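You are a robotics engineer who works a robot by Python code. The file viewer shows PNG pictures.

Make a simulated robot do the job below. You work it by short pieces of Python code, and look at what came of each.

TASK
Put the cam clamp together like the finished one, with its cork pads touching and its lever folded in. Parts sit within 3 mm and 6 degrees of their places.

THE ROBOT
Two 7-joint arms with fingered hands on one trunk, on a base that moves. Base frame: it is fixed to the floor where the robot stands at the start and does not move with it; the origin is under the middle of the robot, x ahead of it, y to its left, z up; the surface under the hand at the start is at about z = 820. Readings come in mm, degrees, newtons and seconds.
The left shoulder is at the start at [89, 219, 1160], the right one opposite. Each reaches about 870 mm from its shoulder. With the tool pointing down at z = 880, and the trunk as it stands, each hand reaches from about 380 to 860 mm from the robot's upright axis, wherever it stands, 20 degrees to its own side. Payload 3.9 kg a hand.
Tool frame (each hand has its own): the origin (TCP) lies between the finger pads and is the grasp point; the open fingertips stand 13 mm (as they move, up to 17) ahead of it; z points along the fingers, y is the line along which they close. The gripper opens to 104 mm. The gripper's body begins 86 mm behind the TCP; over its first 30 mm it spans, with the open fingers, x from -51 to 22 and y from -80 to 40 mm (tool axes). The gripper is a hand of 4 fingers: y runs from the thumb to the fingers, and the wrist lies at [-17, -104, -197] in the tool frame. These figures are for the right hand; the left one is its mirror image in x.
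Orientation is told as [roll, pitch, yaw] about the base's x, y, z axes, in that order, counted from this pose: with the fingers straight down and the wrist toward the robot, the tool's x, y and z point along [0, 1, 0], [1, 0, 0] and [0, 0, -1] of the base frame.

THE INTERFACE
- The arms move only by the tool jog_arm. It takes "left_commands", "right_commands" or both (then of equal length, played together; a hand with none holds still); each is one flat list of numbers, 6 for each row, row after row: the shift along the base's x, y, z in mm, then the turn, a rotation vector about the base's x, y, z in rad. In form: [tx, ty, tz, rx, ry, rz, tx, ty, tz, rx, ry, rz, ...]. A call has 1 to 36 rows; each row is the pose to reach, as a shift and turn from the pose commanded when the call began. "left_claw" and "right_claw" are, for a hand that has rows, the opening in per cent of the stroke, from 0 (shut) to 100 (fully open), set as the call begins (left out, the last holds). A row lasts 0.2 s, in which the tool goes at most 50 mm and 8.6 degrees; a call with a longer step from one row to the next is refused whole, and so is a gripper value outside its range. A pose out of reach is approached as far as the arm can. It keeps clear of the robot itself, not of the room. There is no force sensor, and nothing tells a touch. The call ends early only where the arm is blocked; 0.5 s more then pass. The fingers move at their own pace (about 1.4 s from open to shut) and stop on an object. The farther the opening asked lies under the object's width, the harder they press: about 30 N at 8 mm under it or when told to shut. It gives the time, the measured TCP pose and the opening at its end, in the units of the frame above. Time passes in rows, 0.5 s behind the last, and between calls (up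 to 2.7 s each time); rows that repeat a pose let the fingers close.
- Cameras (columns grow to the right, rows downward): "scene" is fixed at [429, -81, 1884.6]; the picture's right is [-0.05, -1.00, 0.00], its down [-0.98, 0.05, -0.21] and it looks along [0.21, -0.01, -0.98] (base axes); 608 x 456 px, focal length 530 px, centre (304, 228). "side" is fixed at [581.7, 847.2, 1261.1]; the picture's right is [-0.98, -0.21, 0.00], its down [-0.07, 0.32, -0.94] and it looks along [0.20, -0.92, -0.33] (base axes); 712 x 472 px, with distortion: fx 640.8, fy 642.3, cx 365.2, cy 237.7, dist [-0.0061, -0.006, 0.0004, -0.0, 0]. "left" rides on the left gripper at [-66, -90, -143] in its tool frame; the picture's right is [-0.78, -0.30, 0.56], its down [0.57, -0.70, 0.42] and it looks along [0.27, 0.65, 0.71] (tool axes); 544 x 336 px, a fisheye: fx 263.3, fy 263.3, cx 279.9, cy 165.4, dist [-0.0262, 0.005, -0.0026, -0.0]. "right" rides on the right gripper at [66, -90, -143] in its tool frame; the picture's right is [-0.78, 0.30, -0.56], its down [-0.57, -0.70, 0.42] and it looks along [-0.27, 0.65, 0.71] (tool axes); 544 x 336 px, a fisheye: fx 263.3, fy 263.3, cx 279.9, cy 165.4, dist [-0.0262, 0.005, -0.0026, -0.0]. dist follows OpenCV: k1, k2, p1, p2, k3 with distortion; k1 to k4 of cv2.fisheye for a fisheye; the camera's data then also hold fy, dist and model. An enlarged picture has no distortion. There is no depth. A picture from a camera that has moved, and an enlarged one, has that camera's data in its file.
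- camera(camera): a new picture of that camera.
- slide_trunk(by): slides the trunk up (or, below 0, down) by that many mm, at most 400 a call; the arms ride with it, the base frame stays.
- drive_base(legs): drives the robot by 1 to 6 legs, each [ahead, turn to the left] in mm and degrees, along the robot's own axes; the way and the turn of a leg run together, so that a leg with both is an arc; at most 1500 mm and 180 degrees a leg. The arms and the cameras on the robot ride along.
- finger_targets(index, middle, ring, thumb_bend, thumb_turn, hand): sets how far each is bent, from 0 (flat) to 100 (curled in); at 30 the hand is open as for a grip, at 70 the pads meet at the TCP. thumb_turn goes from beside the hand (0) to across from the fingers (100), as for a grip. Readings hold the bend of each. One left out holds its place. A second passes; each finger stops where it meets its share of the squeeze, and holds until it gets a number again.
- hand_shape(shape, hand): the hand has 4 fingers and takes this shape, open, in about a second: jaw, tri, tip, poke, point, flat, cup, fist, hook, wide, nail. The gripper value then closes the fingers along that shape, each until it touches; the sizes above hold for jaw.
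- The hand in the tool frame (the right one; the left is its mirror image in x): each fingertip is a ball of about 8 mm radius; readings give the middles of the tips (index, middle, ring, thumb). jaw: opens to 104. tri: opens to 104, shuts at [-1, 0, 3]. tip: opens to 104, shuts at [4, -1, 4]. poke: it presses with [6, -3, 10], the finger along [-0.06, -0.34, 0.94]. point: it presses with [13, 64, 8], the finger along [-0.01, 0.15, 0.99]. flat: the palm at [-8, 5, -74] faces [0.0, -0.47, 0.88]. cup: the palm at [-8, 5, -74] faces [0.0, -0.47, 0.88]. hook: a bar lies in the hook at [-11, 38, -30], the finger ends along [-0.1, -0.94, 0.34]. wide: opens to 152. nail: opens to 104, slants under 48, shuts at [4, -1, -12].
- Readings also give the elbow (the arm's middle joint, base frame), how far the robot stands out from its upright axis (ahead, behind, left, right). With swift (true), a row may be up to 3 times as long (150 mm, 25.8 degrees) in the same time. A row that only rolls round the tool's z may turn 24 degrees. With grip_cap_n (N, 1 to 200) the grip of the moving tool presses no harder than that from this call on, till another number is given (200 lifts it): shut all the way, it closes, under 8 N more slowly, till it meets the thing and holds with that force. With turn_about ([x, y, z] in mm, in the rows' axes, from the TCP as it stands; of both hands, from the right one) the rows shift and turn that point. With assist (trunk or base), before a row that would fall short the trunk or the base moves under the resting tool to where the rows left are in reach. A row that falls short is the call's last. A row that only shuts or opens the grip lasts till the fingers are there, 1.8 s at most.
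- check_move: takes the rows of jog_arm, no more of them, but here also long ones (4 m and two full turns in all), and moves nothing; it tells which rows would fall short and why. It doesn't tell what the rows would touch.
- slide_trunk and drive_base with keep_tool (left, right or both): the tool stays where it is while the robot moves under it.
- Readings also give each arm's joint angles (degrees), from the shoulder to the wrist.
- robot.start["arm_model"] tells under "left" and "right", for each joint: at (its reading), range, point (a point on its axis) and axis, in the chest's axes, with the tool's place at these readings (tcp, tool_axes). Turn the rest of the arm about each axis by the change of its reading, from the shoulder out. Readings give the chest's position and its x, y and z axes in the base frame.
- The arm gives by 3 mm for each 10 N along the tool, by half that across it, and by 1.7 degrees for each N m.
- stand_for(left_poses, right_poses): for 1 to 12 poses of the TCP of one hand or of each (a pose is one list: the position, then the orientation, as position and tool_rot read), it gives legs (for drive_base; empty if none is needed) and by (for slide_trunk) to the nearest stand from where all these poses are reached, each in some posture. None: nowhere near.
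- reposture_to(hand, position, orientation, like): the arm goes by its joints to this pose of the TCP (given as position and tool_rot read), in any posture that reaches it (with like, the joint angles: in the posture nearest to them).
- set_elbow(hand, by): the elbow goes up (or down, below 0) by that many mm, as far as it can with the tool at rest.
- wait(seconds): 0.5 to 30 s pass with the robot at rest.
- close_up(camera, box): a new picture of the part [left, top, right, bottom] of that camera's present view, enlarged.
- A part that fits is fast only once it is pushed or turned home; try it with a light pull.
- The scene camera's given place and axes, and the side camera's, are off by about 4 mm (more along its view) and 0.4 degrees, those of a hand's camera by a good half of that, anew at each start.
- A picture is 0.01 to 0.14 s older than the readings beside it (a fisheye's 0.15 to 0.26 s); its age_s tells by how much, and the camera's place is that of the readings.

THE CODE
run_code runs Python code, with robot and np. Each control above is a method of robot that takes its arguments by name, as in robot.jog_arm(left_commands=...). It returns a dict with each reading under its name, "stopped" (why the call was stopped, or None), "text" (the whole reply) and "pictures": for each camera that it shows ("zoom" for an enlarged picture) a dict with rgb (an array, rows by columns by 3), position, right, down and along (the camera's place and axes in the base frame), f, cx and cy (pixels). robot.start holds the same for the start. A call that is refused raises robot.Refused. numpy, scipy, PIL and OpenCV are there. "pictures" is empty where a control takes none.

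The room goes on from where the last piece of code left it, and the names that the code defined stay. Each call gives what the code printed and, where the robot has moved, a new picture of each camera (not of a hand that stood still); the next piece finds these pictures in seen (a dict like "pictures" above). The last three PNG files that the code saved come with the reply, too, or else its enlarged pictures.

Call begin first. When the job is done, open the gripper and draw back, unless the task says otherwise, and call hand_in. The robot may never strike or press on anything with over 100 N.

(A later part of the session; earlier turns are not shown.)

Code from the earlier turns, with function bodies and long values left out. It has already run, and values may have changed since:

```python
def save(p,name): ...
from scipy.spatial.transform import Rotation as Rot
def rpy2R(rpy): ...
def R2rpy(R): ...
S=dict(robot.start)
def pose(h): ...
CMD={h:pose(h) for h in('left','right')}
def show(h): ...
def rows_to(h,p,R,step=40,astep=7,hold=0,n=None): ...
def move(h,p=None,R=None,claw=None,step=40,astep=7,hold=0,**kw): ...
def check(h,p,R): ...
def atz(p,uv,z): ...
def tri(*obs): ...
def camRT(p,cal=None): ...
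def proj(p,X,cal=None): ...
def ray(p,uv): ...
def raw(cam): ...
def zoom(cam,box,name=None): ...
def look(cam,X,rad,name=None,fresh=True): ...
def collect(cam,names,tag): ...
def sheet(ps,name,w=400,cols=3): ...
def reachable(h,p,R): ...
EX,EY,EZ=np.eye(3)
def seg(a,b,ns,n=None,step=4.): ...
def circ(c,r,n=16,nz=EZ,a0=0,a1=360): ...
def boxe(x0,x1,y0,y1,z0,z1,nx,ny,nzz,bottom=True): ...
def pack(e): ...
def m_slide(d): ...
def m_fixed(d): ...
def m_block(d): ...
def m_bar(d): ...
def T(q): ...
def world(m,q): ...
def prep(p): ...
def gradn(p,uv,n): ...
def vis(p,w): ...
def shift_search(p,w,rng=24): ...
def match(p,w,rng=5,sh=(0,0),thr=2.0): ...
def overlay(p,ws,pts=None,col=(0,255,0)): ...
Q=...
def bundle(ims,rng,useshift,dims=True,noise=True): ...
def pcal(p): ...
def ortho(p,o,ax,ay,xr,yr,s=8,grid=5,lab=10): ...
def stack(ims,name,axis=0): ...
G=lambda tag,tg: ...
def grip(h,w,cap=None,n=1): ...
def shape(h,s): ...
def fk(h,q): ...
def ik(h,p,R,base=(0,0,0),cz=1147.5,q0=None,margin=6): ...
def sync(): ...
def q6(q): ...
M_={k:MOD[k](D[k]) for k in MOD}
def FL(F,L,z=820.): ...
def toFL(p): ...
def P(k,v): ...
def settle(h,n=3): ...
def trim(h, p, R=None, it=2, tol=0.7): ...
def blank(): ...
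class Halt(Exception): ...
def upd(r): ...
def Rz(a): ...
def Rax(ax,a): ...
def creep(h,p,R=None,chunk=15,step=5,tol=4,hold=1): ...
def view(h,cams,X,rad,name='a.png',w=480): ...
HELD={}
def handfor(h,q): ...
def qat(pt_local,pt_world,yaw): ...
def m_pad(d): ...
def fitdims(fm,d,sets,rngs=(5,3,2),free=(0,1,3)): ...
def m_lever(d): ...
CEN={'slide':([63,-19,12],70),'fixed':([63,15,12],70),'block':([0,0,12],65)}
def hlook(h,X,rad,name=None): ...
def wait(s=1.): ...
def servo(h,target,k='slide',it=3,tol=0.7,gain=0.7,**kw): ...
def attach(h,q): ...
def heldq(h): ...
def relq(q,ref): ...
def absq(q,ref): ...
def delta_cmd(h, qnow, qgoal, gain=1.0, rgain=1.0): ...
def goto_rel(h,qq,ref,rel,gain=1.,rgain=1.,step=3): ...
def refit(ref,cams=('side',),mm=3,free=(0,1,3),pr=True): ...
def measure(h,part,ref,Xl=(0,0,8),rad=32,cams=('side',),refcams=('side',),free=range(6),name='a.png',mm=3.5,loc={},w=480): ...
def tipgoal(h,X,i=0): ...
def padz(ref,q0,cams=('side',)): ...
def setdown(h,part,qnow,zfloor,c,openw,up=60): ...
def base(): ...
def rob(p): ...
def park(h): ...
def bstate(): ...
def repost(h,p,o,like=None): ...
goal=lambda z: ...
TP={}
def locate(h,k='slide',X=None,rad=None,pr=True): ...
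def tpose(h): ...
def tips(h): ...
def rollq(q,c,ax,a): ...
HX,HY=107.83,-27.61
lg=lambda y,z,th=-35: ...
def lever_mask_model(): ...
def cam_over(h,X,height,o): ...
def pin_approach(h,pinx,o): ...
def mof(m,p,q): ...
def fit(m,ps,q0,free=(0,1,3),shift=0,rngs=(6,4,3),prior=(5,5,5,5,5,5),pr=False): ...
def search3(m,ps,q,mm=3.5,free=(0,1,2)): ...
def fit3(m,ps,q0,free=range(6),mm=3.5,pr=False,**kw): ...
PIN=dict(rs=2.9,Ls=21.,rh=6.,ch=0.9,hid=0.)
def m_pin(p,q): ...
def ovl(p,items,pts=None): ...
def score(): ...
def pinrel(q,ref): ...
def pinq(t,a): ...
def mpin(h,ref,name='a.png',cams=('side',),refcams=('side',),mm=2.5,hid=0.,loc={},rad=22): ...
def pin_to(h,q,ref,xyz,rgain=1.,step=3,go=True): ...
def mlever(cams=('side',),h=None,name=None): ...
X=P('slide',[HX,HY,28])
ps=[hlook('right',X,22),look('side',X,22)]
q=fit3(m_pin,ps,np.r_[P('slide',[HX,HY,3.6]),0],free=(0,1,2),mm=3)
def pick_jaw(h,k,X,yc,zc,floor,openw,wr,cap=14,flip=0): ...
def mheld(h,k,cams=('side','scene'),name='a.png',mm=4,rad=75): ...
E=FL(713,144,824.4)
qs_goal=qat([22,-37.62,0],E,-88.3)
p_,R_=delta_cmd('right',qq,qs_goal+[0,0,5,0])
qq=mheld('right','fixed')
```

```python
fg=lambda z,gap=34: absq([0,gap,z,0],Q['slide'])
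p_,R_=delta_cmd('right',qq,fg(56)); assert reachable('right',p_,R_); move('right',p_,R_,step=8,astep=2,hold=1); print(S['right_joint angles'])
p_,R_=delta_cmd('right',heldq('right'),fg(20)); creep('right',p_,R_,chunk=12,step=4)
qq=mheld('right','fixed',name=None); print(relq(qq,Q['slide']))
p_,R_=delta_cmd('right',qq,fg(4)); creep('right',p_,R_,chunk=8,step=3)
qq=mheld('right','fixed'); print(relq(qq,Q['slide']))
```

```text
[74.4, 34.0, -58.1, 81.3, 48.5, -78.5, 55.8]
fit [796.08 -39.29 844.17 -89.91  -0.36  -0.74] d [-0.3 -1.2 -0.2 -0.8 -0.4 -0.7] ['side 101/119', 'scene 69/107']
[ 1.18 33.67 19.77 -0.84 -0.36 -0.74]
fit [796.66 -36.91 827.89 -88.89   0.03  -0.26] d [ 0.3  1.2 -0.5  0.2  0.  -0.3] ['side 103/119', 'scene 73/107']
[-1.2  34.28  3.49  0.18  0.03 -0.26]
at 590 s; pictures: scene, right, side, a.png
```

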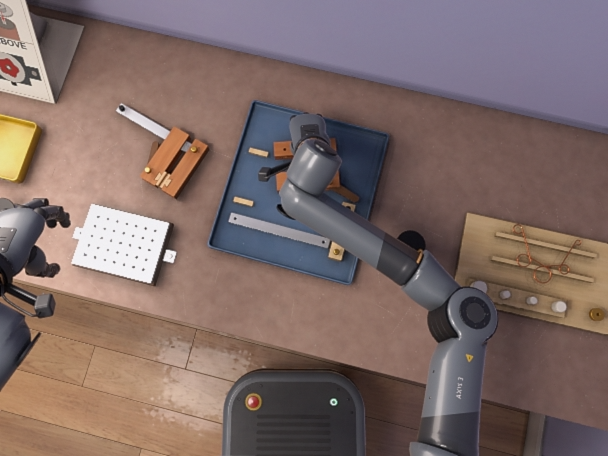

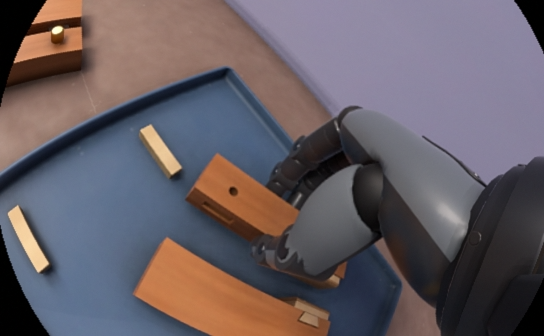

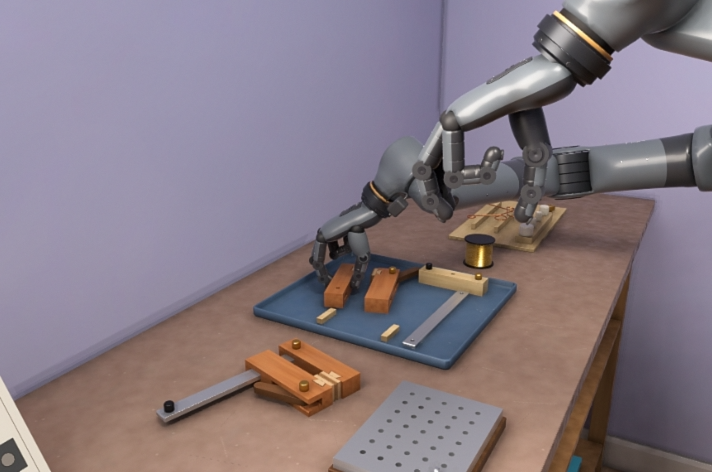

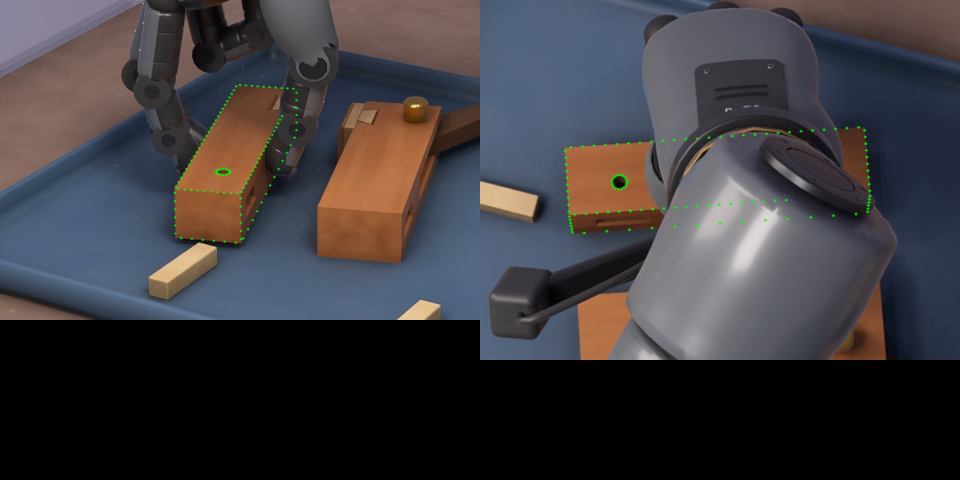

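```python
p_,R_=delta_cmd('right',qq,absq([-0.3,30,0.8,0],Q['slide']),rgain=0.7); move('right',p_,R_,step=1.5,astep=1,hold=1)
qq=mheld('right','fixed',name=None); print(relq(qq,Q['slide']))
p_,R_=delta_cmd('right',qq,absq([0,30,-0.4,0],Q['slide']),gain=0.8,rgain=0.5); move('right',p_,R_,step=1.5,astep=1,hold=1)
qq=mheld('right','fixed',name=None); print(relq(qq,Q['slide']))
grip('right',37,n=4); creep('right',CMD['right'][0]+[0,0,60],chunk=20,step=5)
move('right',[720,-260,950],[0,0,10],step=15,astep=3); wait(.5)
Q['fixed']=np.r_[qq[:2],824.4,qq[3]]; refit('fixed',('side','scene')); refit('slide',('side','scene')); print(relq(Q['fixed'],Q['slide']))
refit_bar=fit3(M_['bar'],[look('scene',P('bar',[0,0,6]),110)],Q['bar'],free=(0,1,3),pr=True); Q['bar']=refit_bar[:4]
look('scene',[740,-60,830],150,'a.png')
for o_,p_ in(([0,0,-3],[646,-39,822]),([0,0,-74],P('slide',[22,-145,7])),([0,0,-74],P('slide',[22,-80,7]))): print(ik('left',p_,o_,*bstate()))
```

```text
fit [792.23 -38.13 825.45 -88.94  -0.23   0.11] d [-0.2 -0.3  0.3  0.1 -0.2  0.2] ['side 102/119', 'scene 68/107']
[-0.05 29.83  1.05  0.12 -0.23  0.11]
fit [791.96 -37.86 824.94 -88.9   -0.23   0.12] d [-0.4  0.3  0.6  0.1 -0.1  0.1] ['side 99/119', 'scene 69/107']
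[-0.32 29.57  0.54  0.17 -0.23  0.12]
   fixed moved [-0.01 -0.16  0.  ] yaw 0.45 ['side 108/119', 'scene 103/107']
[-0.04 29.07  0.    0.62  0.    0.  ]
fit [646.29 -39.13 824.21  71.98   0.     0.  ] d [ 0.1 -0.3  0.   0.1  0.   0. ] ['scene 112/112']
(0.0, array([ 52.,  39., -57., 119.,  30., -95.,  76.]))
(0.0, array([ 49.,  43., -44., 116.,  71., -72.,  -1.]))
(0.0, array([ 54.,  38., -43., 101.,  74., -72., -10.]))
at 602 s; pictures: scene, right, side, a.png
```

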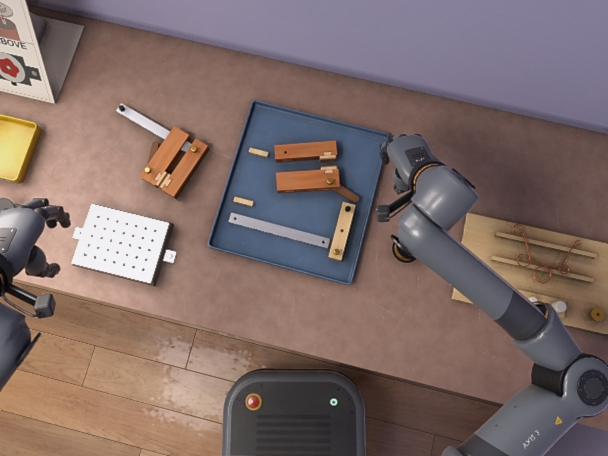

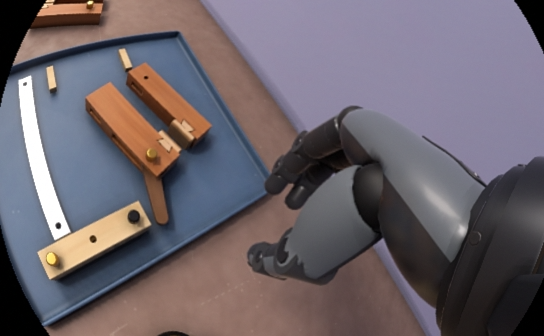

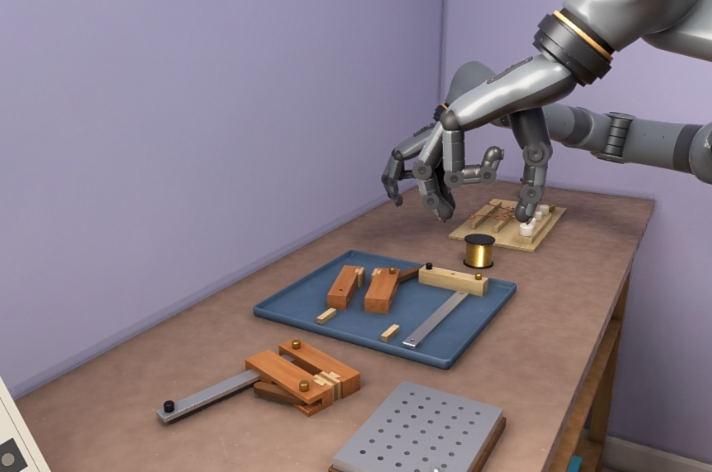

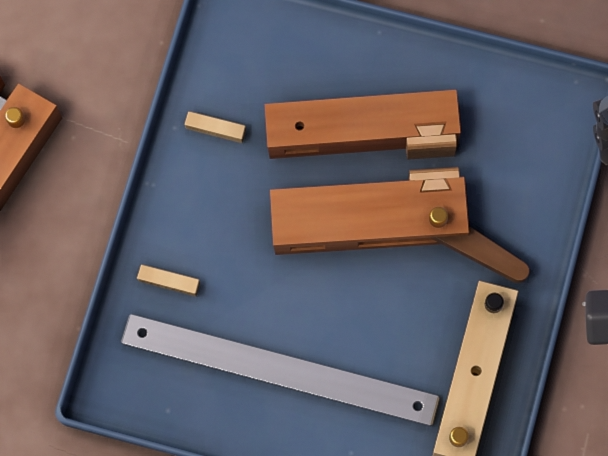

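```python
R_,t_=T(Q['bar']); ims=[]
for s in(1,-1):
    p=look('scene',P('bar',[s*95,0,6]),22); ims.append(ortho(p,t_+[0,0,6],s*R_[:,0],s*R_[:,1],(78,112),(-14,14),14,grid=1,lab=5))
for s,tg,tag in((1,'barL','L2'),(-1,'barR','L2')):
    ims.append(ortho(G(tag,tg),t_+[0,0,6],s*R_[:,0],s*R_[:,1],(78,112),(-14,14),14,grid=1,lab=5))
top=np.hstack(ims[:2]); bot=np.hstack(ims[2:]); stack([top,bot],'a.png')
Q['mfix']=fit3(M_['fixed'],[look('scene',P('mfix',[63,15,12]),75),look('side',P('mfix',[63,15,12]),75)],Q['mfix'],free=(0,1,3),pr=True)[:4]
Q['mslide']=fit3(M_['slide'],[look('scene',P('mfix',[63,-35,12]),75),look('side',P('mfix',[63,-35,12]),75)],absq([0,-16.2,0,0],Q['mfix']),free=(0,1,3),pr=True)[:4]
print('model slide rel',relq(Q['mslide'],Q['mfix']))
ql=absq([HX,HY,7.4,-157],Q['mslide']); X=P(ql,[35,0,5]); ps=[look('scene',X,45),look('side',X,45)]
ql=fit3(M_['lever'],ps,ql,free=(0,1,2,3),mm=1.5,pr=True); print('model lever rel',relq(ql,Q['mslide']))
sheet([ovl(p,[('lever',ql)]) for p in ps],'c.png',480,2)
R_,t_=T(Q['mfix']); p=look('scene',P('mfix',[22,-170,15]),30); a=ortho(p,t_+[0,0,14.9],-R_[:,1],R_[:,0],(150,200),(5,40),12,grid=1,lab=5)
p=look('side',P('mfix',[22,-170,15]),30); b=ortho(p,t_+R_@[22,0,0],-R_[:,1],EZ,(150,200),(-3,32),12,grid=1,lab=5); stack([a,b],'b.png',1)
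```

```text
fit [845.79 125.77 820.   146.26   0.     0.  ] d [-0.2  0.9  0.   0.3  0.   0. ] ['scene 103/119', 'side 96/119']
fit [854.95 139.3  820.   146.26   0.     0.  ] d [ 0.2  0.1  0.  -0.   0.   0. ] ['scene 91/113', 'side 72/113']
model slide rel [ -0.11 -16.34   0.    -0.     0.     0.  ]
fit [780.73 222.16 827.47  -9.83   0.     0.  ] d [0.1 0.  0.1 0.9 0.  0. ] ['scene 39/88', 'side 57/88']
model lever rel [ 107.75  -27.68    7.47 -156.09    0.      0.  ]
at 602 s; pictures: a.png, c.png, b.png
```

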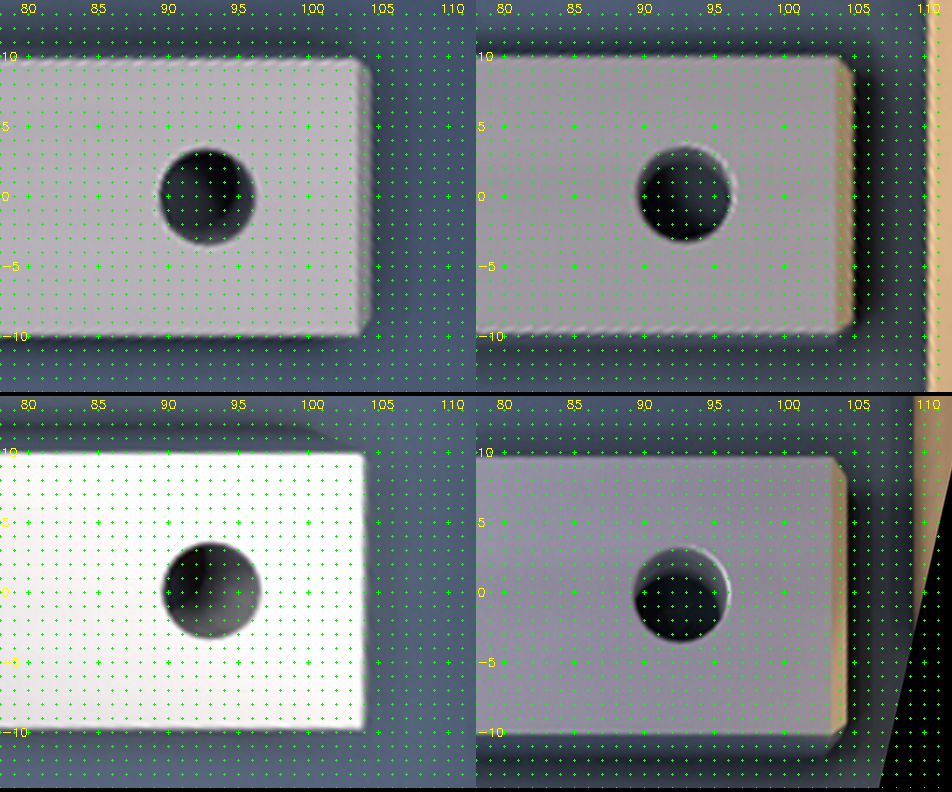

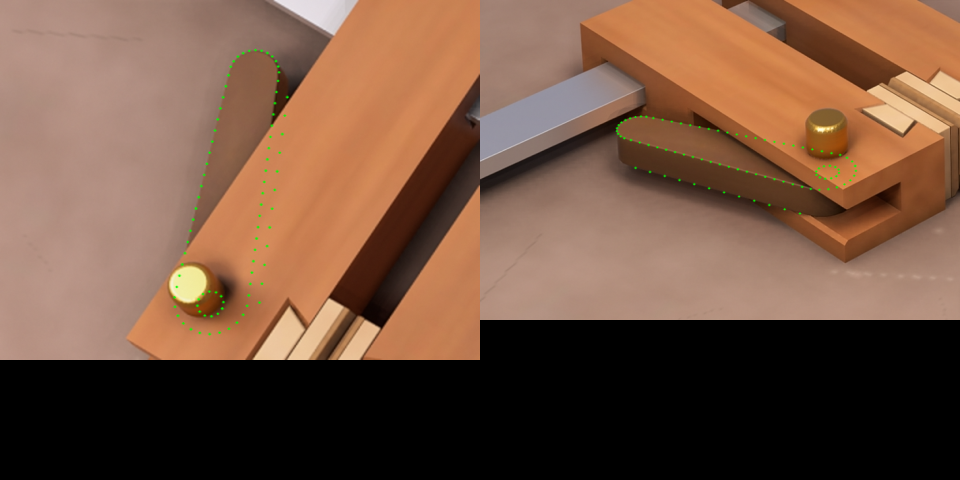

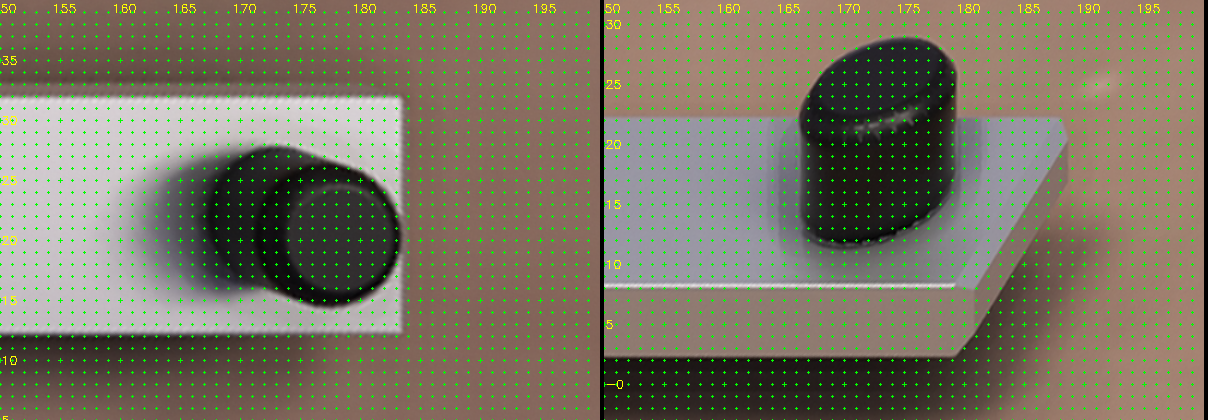

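```python
def m_bar2():
    W,H,hx,hr,L=19.81,6.,92.83,3.36,103.4
    e=[]
    for s in(-1,1):
        e+=seg((-L,s*W/2,H),(L,s*W/2,H),[EZ,s*EY],44)+seg((-L,s*W/2,0),(L,s*W/2,0),[s*EY],30)+seg((s*L,-W/2,H),(s*L,W/2,H),[EZ],8)+circ((s*hx,0,H),hr,14)
    return pack(e)
M_['bar']=m_bar2(); CEN['bar']=([0,0,3],110)
if reachable('right',[660,-330,1000],[0,0,10]): move('right',[660,-330,1000],[0,0,10],step=20,astep=4)
shape('left','nail'); grip('left',31,n=3); TP.pop('left',None)
Rg=rpy2R([0,0,Q['bar'][3]-90+13]); g=P('bar',[0,0,0])-Rg@np.array([-4.5,-1.2,0]); g[2]=824.3-3.4; print(g)
assert reachable('left',g+[0,0,80],Rg)
move('left',g+[0,0,80],Rg,step=20,astep=4,hold=1); print(S['left_joint angles'],S['left_elbow']); assert reachable('left',g,Rg)
creep('left',g+[0,0,18],chunk=21); wait(.5); tp=locate('left','slide')
creep('left',CMD['left'][0]+(g-tp)+[0,0,4],chunk=7,step=3); wait(.5); tp=locate('left','slide'); print(S['left_fingertips'])
X=P('bar',[0,0,6]); ps=[hlook('left',X,45),look('side',X,55)]
sheet([ovl(p,[('bar',Q['bar'])],tips('left')) for p in ps],'a.png',540,2)
```

```text
[647.88 -34.75 820.9 ]
[71.0, 50.8, -62.9, 123.6, 49.9, -90.0, 82.1] [456.4, 324.0, 1033.6]
true [647.61 -33.23 839.32] pic err [ 0.88  0.06 -1.22] true-cmd [-0.27  1.52  0.42] ['left 74/101']
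true [648.45 -34.57 825.33] pic err [ 0.08 -0.73  0.42] true-cmd [0.3  1.7  0.85] ['left 76/101']
[[-9.4, 22.3, -11.4], [11.3, -3.0, -44.9], [29.9, -7.1, -53.7], [-0.5, -23.9, -13.0]]
at 618 s; pictures: scene, right, left, side, a.png
```

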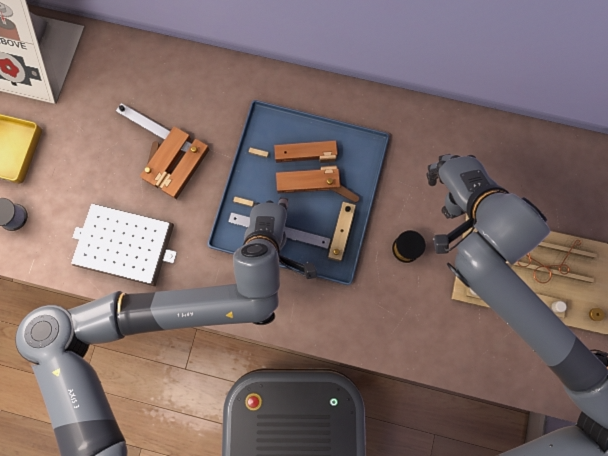

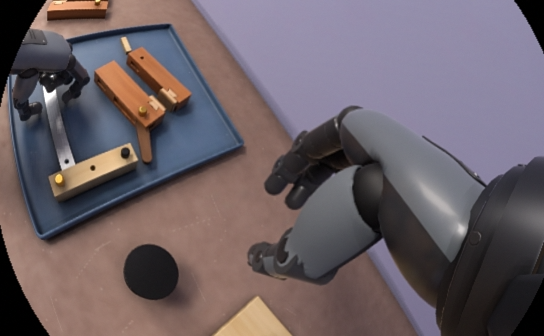

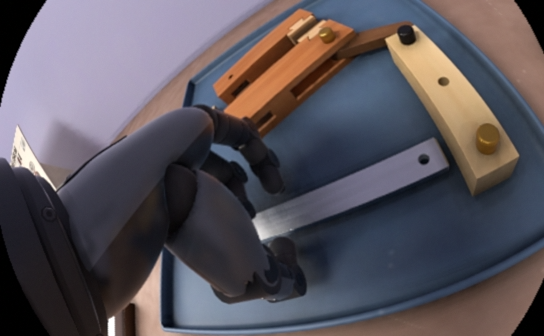

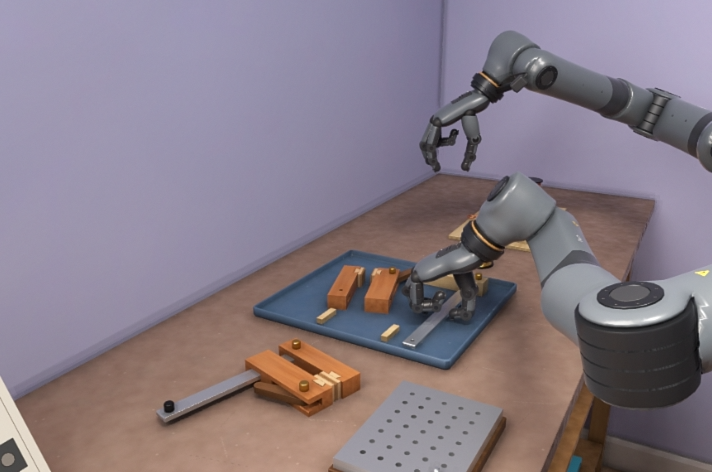

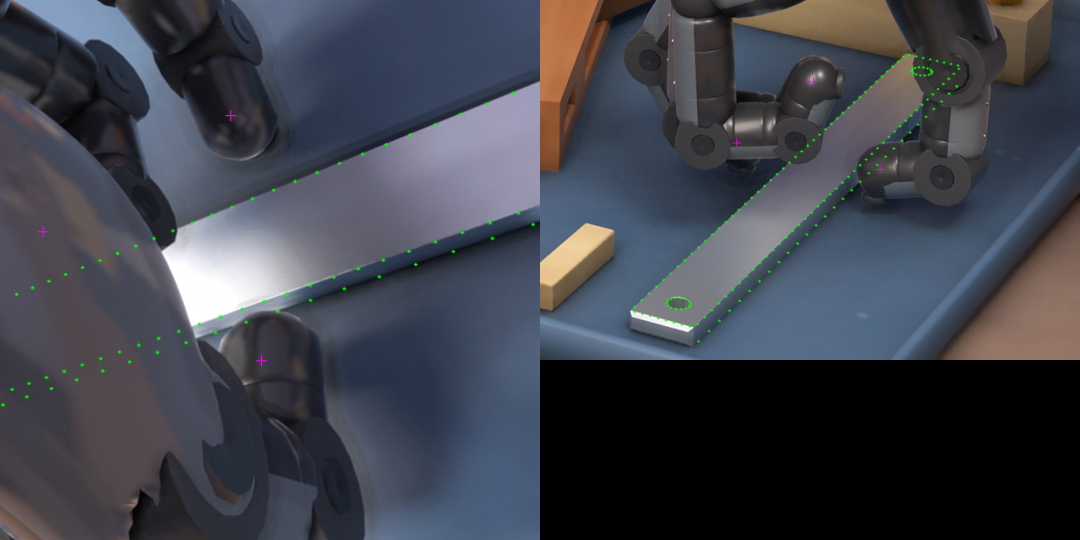

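```python
z0=TP['left'][0][2]
move('left',CMD['left'][0]+[-0.5,-0.2,-3.2],step=1.6,hold=1); wait(.5); locate('left')
for i in range(3):
    move('left',CMD['left'][0]+[0,0,-1.0],hold=1); wait(.5); tp=locate('left'); print(S['left_fingertips'][0],S['left_fingertips'][3])
    if TP['left'][0][2]>z0+0.9 or tp[2]<819.9: break
grip('left',0,cap=10); wait(.5); print(S['left_grip_width'],S['left_fingertips']); locate('left')
attach('left',Q['bar'])
def mbar(h='left',cams=('side','scene'),name='a.png',mm=3,hc=False,ref='slide',free=range(6)):
    wait(.6); q0=heldq(h); ps=[]
    for c in cams: ps+=[look(c,P(q0,[s*62,0,3]),52) for s in(1,-1)]
    if hc: locate(h,ref,pr=False); ps.append(hlook(h,P(q0,[-60,0,3]),55))
    ps=[p for p in ps if p is not None]
    q=fit3(M_['bar'],ps,q0,mm=mm,free=free,prior=(5,5,5,3,3,3)); attach(h,q); print('bar',q,'d',(q-q0).round(1),fit3.stat)
    if name: sheet([ovl(p,[('bar',q)]) for p in ps],name,400,min(len(ps),3) if len(ps)!=4 else 4)
    return q
qq=mbar(name=None,hc=True)
creep('left',CMD['left'][0]+[0,0,10],chunk=10,step=4); qq=mbar(hc=True); print(S['left_grip_width'])
```

```text
true [647.89 -34.73 822.19] pic err [ 0.11 -0.95 -0.41] true-cmd [0.24 1.74 0.91] ['left 73/101']
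true [647.92 -34.59 821.41] pic err [ 0.39 -0.97 -0.66] true-cmd [0.27 1.88 1.13] ['left 76/101']
[-9.4, 22.3, -11.4] [-0.5, -23.9, -13.0]
true [647.56 -34.47 821.24] pic err [ 0.79 -1.19 -0.9 ] true-cmd [-0.09  2.    1.96] ['left 75/101']
[-9.4, 22.3, -11.4] [-0.5, -23.9, -13.0]
17.3 [[-8.6, 12.0, -11.9], [10.9, -2.5, -47.2], [30.5, -7.4, -55.1], [-1.3, -18.8, -14.2]]
true [648.08 -34.62 821.13] pic err [ 0.86 -0.62 -1.54] true-cmd [0.43 1.85 1.85] ['left 73/101']
bar [644.5  -38.71 824.2   71.9   -0.43  -0.04] d [-1.8  0.4 -0.  -0.1 -0.4 -0. ] ['side 91/127', 'side 66/120', 'scene 46/87', 'scene 58/85', 'left 72/83']
bar [644.43 -38.73 832.82  71.41  -0.95   0.22] d [-0.1 -0.  -1.4 -0.5 -0.5  0.3] ['side 101/130', 'side 60/117', 'scene 50/86', 'scene 71/85', 'left 76/83']
14.2
at 625 s; pictures: scene, left, side, a.png
```

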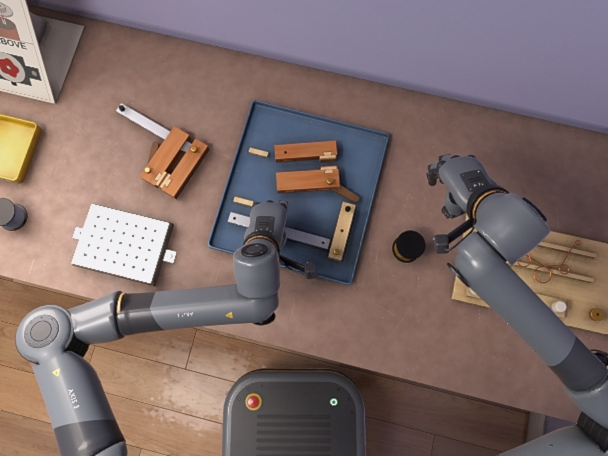

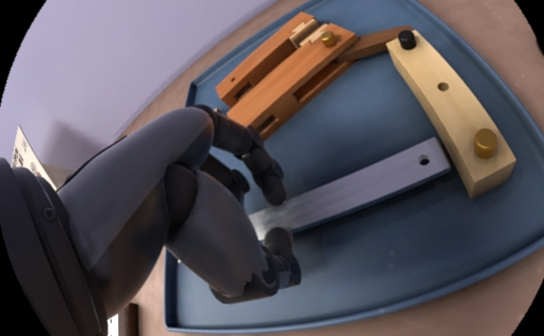

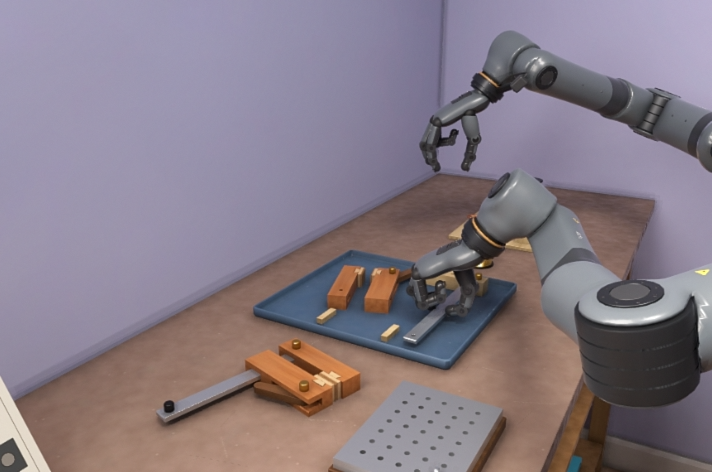

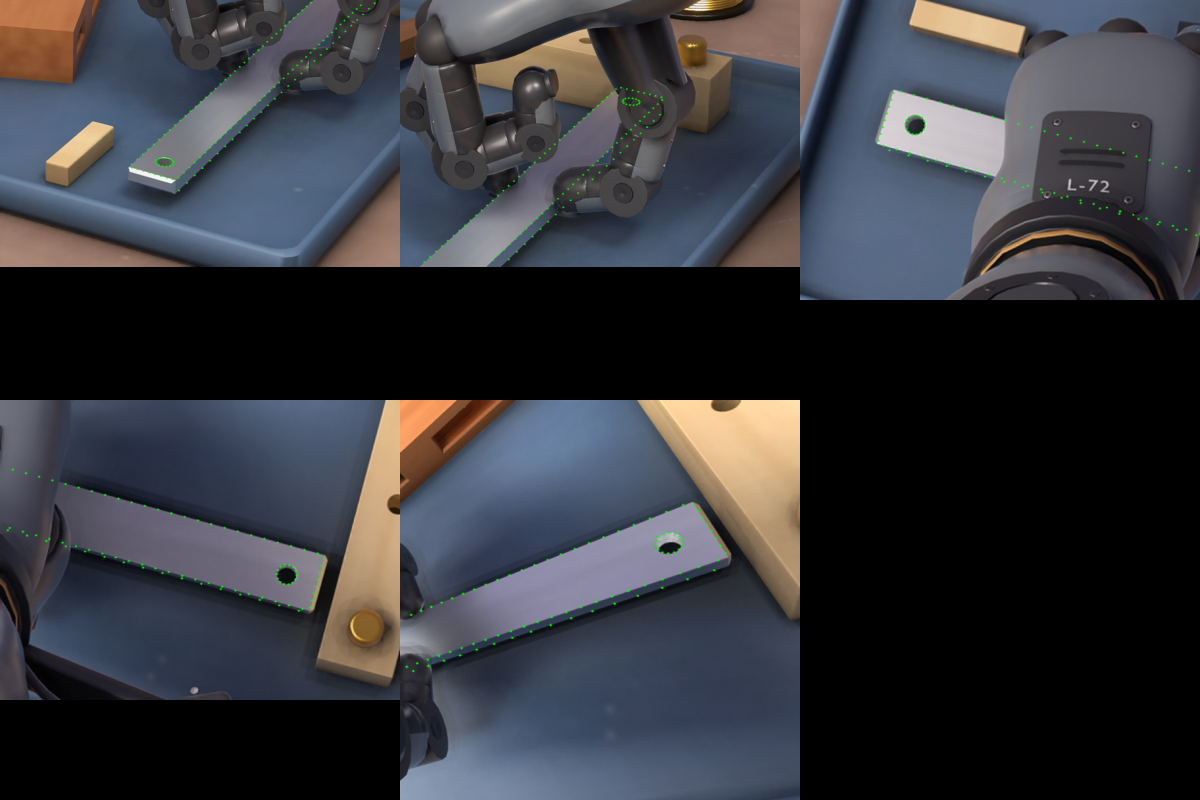

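```python
def barq(tipY,tipz=8.9,x=22.,pitch=0.6,yaw=0.,ref='slide'):
    # bar pose from its far end (bottom centre) in the jaw's frame; pitch>0 = nose down
    q=np.r_[0,0,0,90+yaw,0,pitch]; R,_=T(q); q[:3]=np.array([x,tipY,tipz])-R@[104.8,0,0]; return absq(q,Q[ref])
def barrel(q,ref='slide',pr=True):
    r=relq(q,Q[ref]); tip=P(r,[104.8,0,0]); 
    if pr: print('  tip in %s'%ref,tip,'yaw %.2f roll %.2f pitch %.2f'%(r[3]-90,r[4],r[5]))
    return tip,r
creep('left',CMD['left'][0]+[0,0,34],chunk=17,step=4)
p_,R_=delta_cmd('left',heldq('left'),barq(-44,42)); assert reachable('left',p_,R_)
move('left',p_,R_,step=4,astep=2,hold=2); print(S['left_joint angles'],S['left_elbow'])
qq=mbar(hc=False,name=None,mm=4); barrel(qq)
p_,R_=delta_cmd('left',qq,barq(-43,16)); creep('left',p_,R_,chunk=13,step=3)
qq=mbar(mm=3); barrel(qq)
```

```text
[68.8, 55.0, -60.8, 116.7, 85.5, -58.8, 1.6] [443.2, 347.0, 1034.5]
bar [613.58 -60.91 866.58   2.4   -6.48  -1.4 ] d [-0.4  2.2 -0.9  1.5 -6.5 -1.8] ['side 73/89', 'side 65/89', 'scene 28/75', 'scene 5/75']
  tip in slide [ 17.13 -44.43  44.73] yaw 1.47 roll -6.48 pitch -1.40
bar [615.61 -64.83 840.63   1.47   1.38  -0.23] d [ 0.6 -1.8 -0.9  0.5  1.4 -0.8] ['side 79/89', 'side 78/89', 'scene 33/62', 'scene 4/62']
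  tip in slide [ 22.8  -42.4   16.64] yaw 0.54 roll 1.38 pitch -0.23
at 640 s; pictures: scene, left, side, a.png
```

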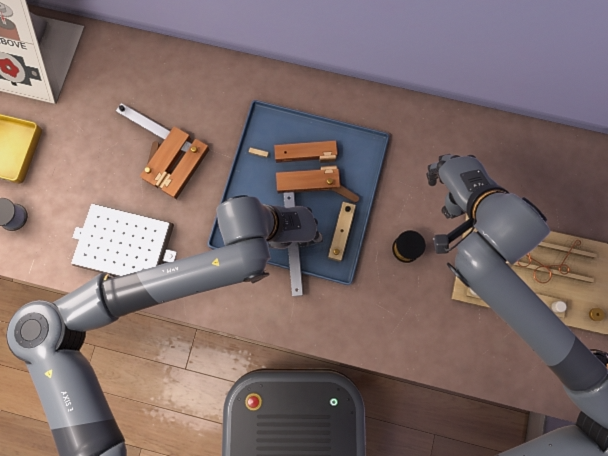

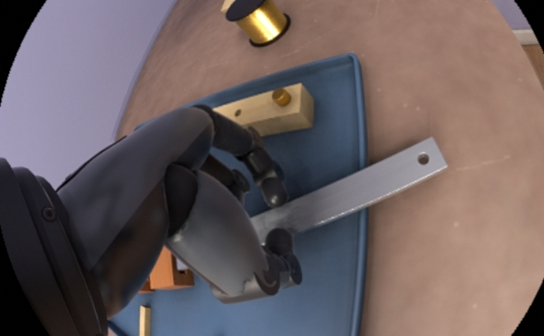

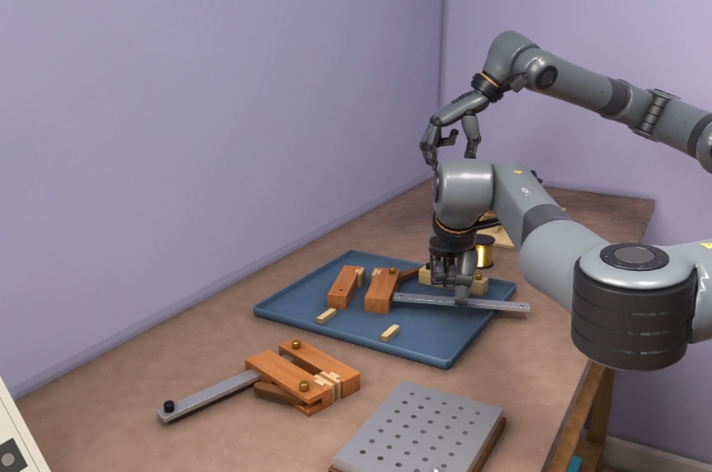

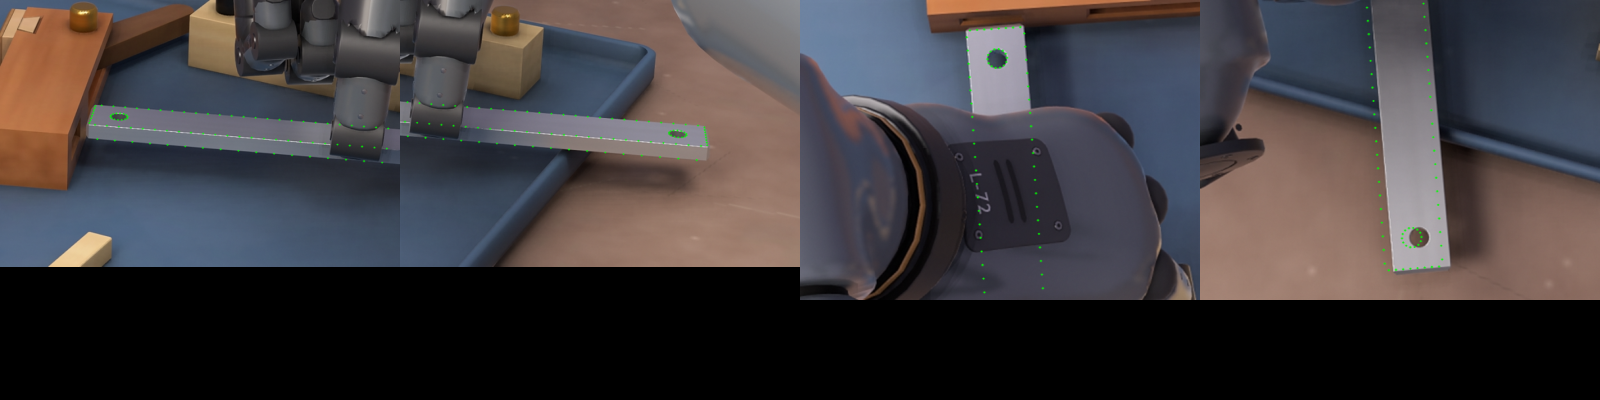

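```python
def sub(m,k): return [a[k] for a in m]
def mbar(h='left',cams=('side','scene'),name='a.png',mm=4,hc=True,ref='block',free=range(6),xmax=110,q0=None,obs=None):
    wait(.6)
    if hc: locate(h,ref,pr=False)
    if q0 is None: q0=heldq(h)
    m=sub(M_['bar'],M_['bar'][0][:,0]<xmax); ends=[]; allp=[]
    for s in(1,-1):
        xc=min(70,xmax-35) if s>0 else -70
        ps=[look(c,P(q0,[xc,0,3]),45) for c in cams]
        if hc and s<0: ps.append(hlook(h,P(q0,[-65,0,3]),48))
        if obs and s>0: locate(obs,'slide',pr=False); ps.append(hlook(obs,P(q0,[xc,0,3]),45))
        ps=[p for p in ps if p is not None]; allp+=ps
        x=m[0][:,0]; k=(np.abs(x-(min(93,xmax-20) if s>0 else -93))<26)
        qe=search3(sub(m,k),ps,q0,mm); c=np.array([x[k].mean(),0,3]); ends.append((c,P(qe,c)))
    R,t=T(q0); ax=ends[0][1]-ends[1][1]; ax/=np.linalg.norm(ax); R=Rot.from_rotvec(np.cross(R[:,0],ax)).as_matrix()@R
    t=(ends[0][1]+ends[1][1])/2-R@(ends[0][0]+ends[1][0])/2
    if xmax<104: t=t+ax*((ends[1][1]-(t+R@ends[1][0]))@ax)
    e=Rot.from_matrix(R).as_euler('xyz',degrees=True)
    q=fit3(m,allp,np.r_[t,e[2],e[0],e[1]],mm=0,free=free,prior=(5,5,5,3,5,3))
    if h: attach(h,q)
    print('bar',q,'d',(q-q6(q0)).round(1),fit3.stat)
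    if name: sheet([overlay(p,[world(m,q)]) for p in allp],name,420,3)
    return q
refit('block',('scene',))
qq=mbar(); barrel(qq); print(S['left_grip_width'],S['left_fingertips'])
```

```text
bar [615.62 -66.   840.04   2.25   1.26  -0.61] d [-0.6  0.2 -0.4  0.8 -0.4 -0.3] ['side 69/79', 'scene 30/55', 'side 72/78', 'scene 56/56', 'left 65/73']
  tip in slide [ 22.55 -42.44  16.76] yaw 1.31 roll 1.26 pitch -0.61
11.8 [[-7.7, 12.7, -11.1], [10.6, -1.7, -57.2], [30.7, -4.2, -64.2], [0.4, -17.5, -12.5]]
at 641 s; pictures: scene, side, a.png
```

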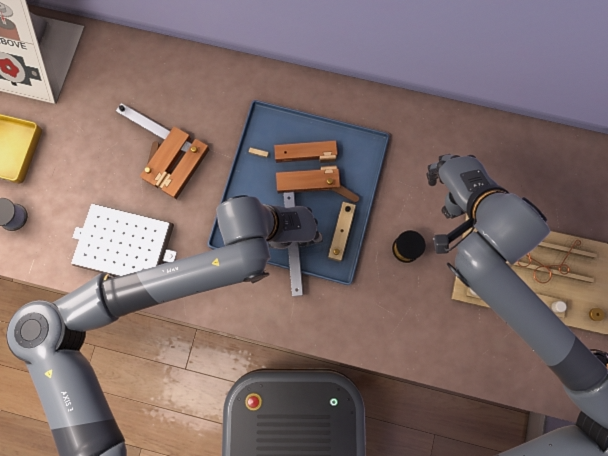

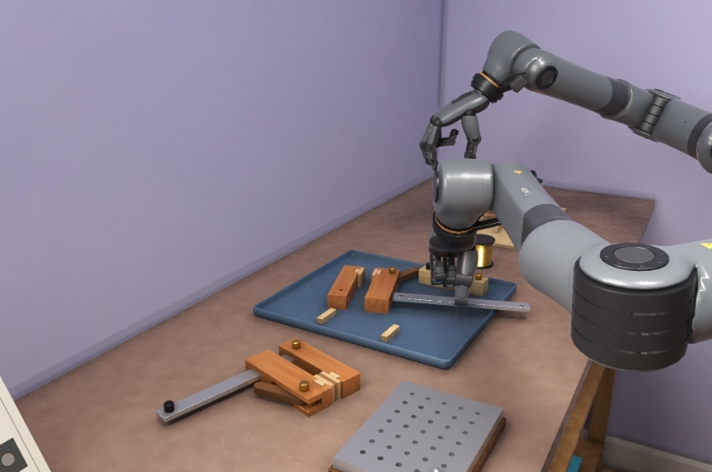

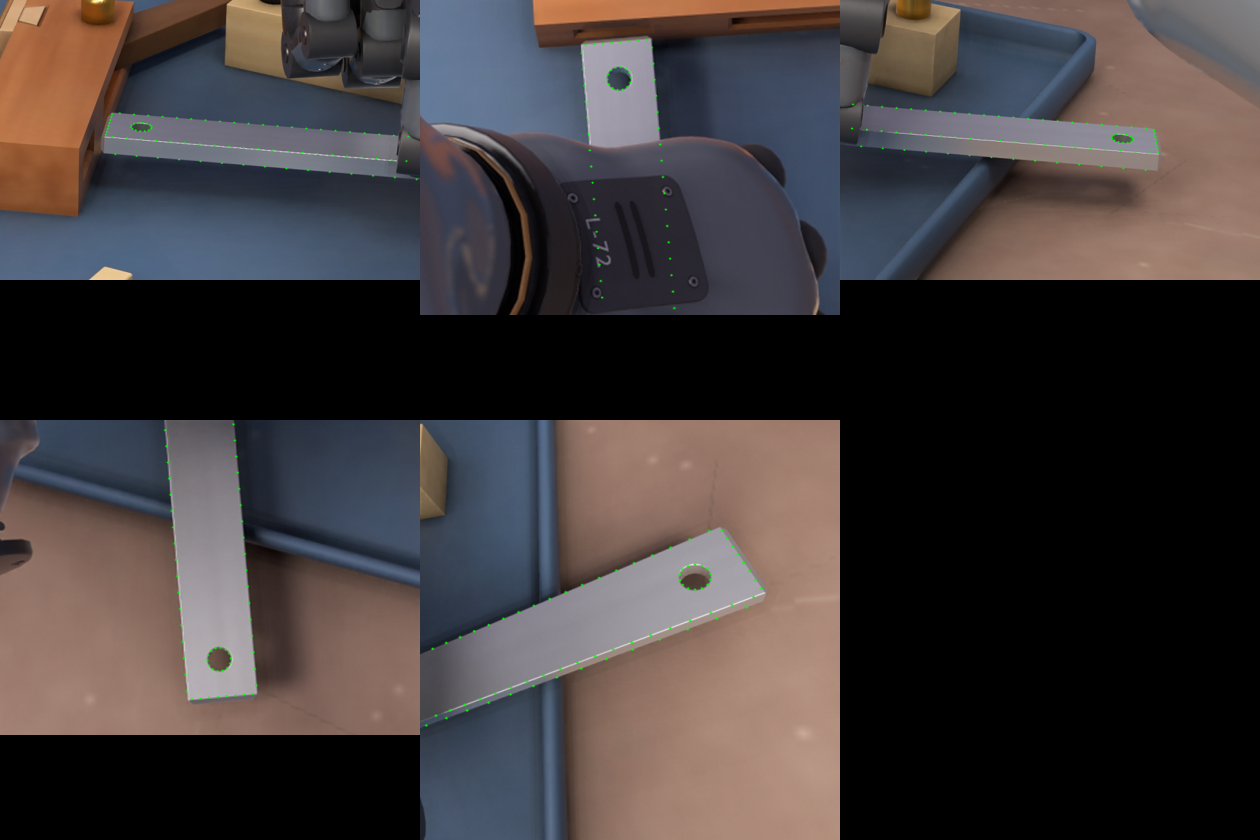

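```python
print(HELD['left'][1])
p_,R_=delta_cmd('left',qq,barq(-40.5,9.0,pitch=0.7)); move('left',p_,R_,step=2.5,astep=1,hold=1)
qq=mbar(name=None,mm=3); tip,r=barrel(qq); print(HELD['left'][1])
p_,R_=delta_cmd('left',qq,barq(-38.6,8.9,pitch=0.7),rgain=0.8); move('left',p_,R_,step=2,astep=1,hold=1)
qq=mbar(mm=2.5); tip,r=barrel(qq); print(HELD['left'][1])
```

```text
[-4.38 -3.72 -0.88]
bar [616.92 -63.48 835.24   0.94  -0.02   1.51] d [-0.1  0.2  0.2  0.  -0.1  0.6] ['side 73/78', 'scene 26/56', 'side 66/78', 'scene 47/56', 'left 73/74']
  tip in slide [ 22.44 -41.1    8.07] yaw 0.01 roll -0.02 pitch 1.51
[-4.41 -3.94 -1.05]
bar [619.23 -62.23 834.37   1.01   0.22   2.46] d [-0.  -0.3 -0.1  0.1  0.3  1.6] ['side 74/79', 'scene 26/56', 'side 74/78', 'scene 46/55', 'left 66/75']
  tip in slide [ 21.1  -38.83   5.47] yaw 0.08 roll 0.22 pitch 2.46
[-4.5  -3.63 -0.95]
at 643 s; pictures: scene, left, side, a.png
```

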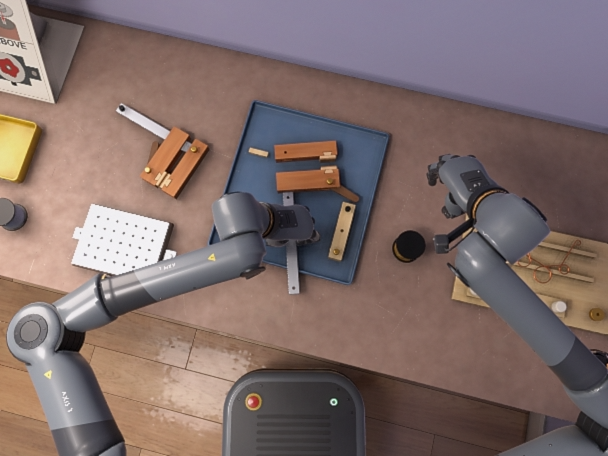

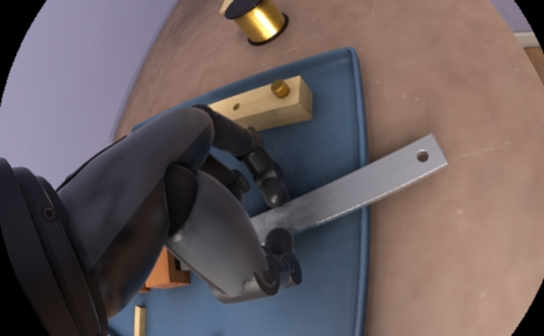

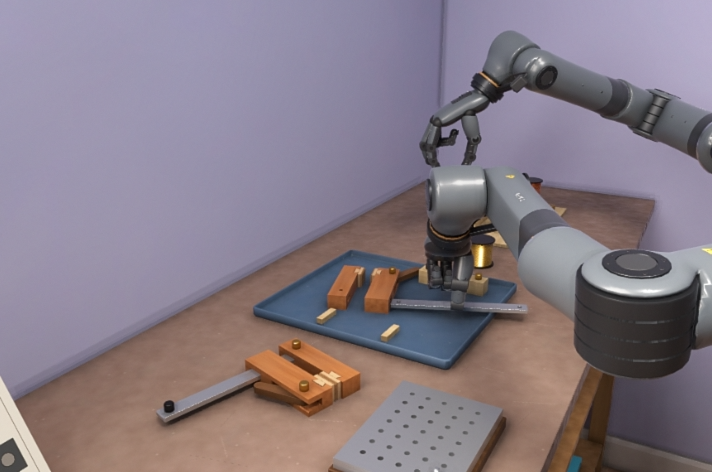

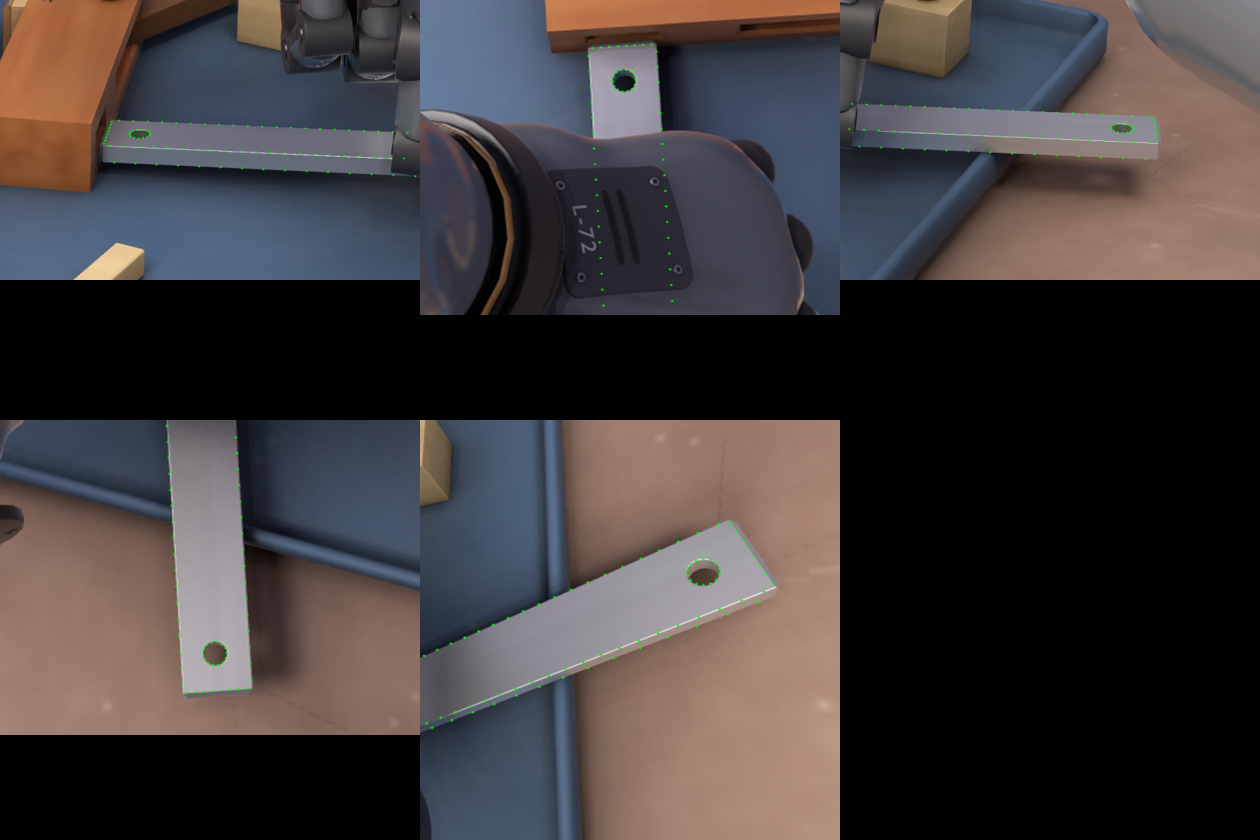

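```python
p_,R_=delta_cmd('left',qq,barq(-39.5,8.9,pitch=1.6),rgain=0.6); move('left',p_,R_,step=2,astep=1,hold=1)
qq=mbar(name=None,mm=3.5); tip,r=barrel(qq)
for i in range(3):
    if abs(tip[0]-22)<0.5 and abs(tip[2]-8.9)<0.5 and abs(r[5]-1.55)<0.3: break
    p_,R_=delta_cmd('left',qq,barq(-39,8.9,pitch=1.55),gain=0.8,rgain=0.8); move('left',p_,R_,step=2,astep=1,hold=1)
    qq=mbar(name=None,mm=3); tip,r=barrel(qq)
print(HELD['left'][1])
X=P('slide',[22,-40,12]); sheet([look('side',X,25),look('scene',X,25)],'a.png',500,2)
```

```text
bar [618.71 -63.26 836.17   0.87   0.12   1.18] d [-0.   0.2  0.1 -0.1 -0.1 -0.7] ['side 75/78', 'scene 31/56', 'side 65/78', 'scene 44/56', 'left 70/75']
  tip in slide [ 22.38 -39.29   9.62] yaw -0.07 roll 0.12 pitch 1.18
bar [619.92 -63.37 835.75   0.85   0.13   1.18] d [ 0.  -0.1 -0.2 -0.  -0.1  0.1] ['side 78/80', 'scene 31/56', 'side 66/80', 'scene 40/55', 'left 70/74']
  tip in slide [ 22.53 -38.09   9.18] yaw -0.08 roll 0.13 pitch 1.18
bar [618.87 -63.44 836.37   0.85  -0.3    1.74] d [ 0.1 -0.1 -0.  -0.   0.1 -0.1] ['side 76/79', 'scene 29/56', 'side 71/78', 'scene 45/55', 'left 71/75']
  tip in slide [ 22.58 -39.17   8.79] yaw -0.08 roll -0.30 pitch 1.74
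bar [618.14 -62.36 835.68   0.86   0.33   1.68] d [ 0.1 -0.2  0.1 -0.   0.2 -0. ] ['side 68/80', 'scene 21/56', 'side 74/78', 'scene 49/55', 'left 71/75']
  tip in slide [ 21.48 -39.88   8.2 ] yaw -0.07 roll 0.33 pitch 1.68
[-4.41 -3.54 -1.04]
at 648 s; pictures: scene, side, a.png
```

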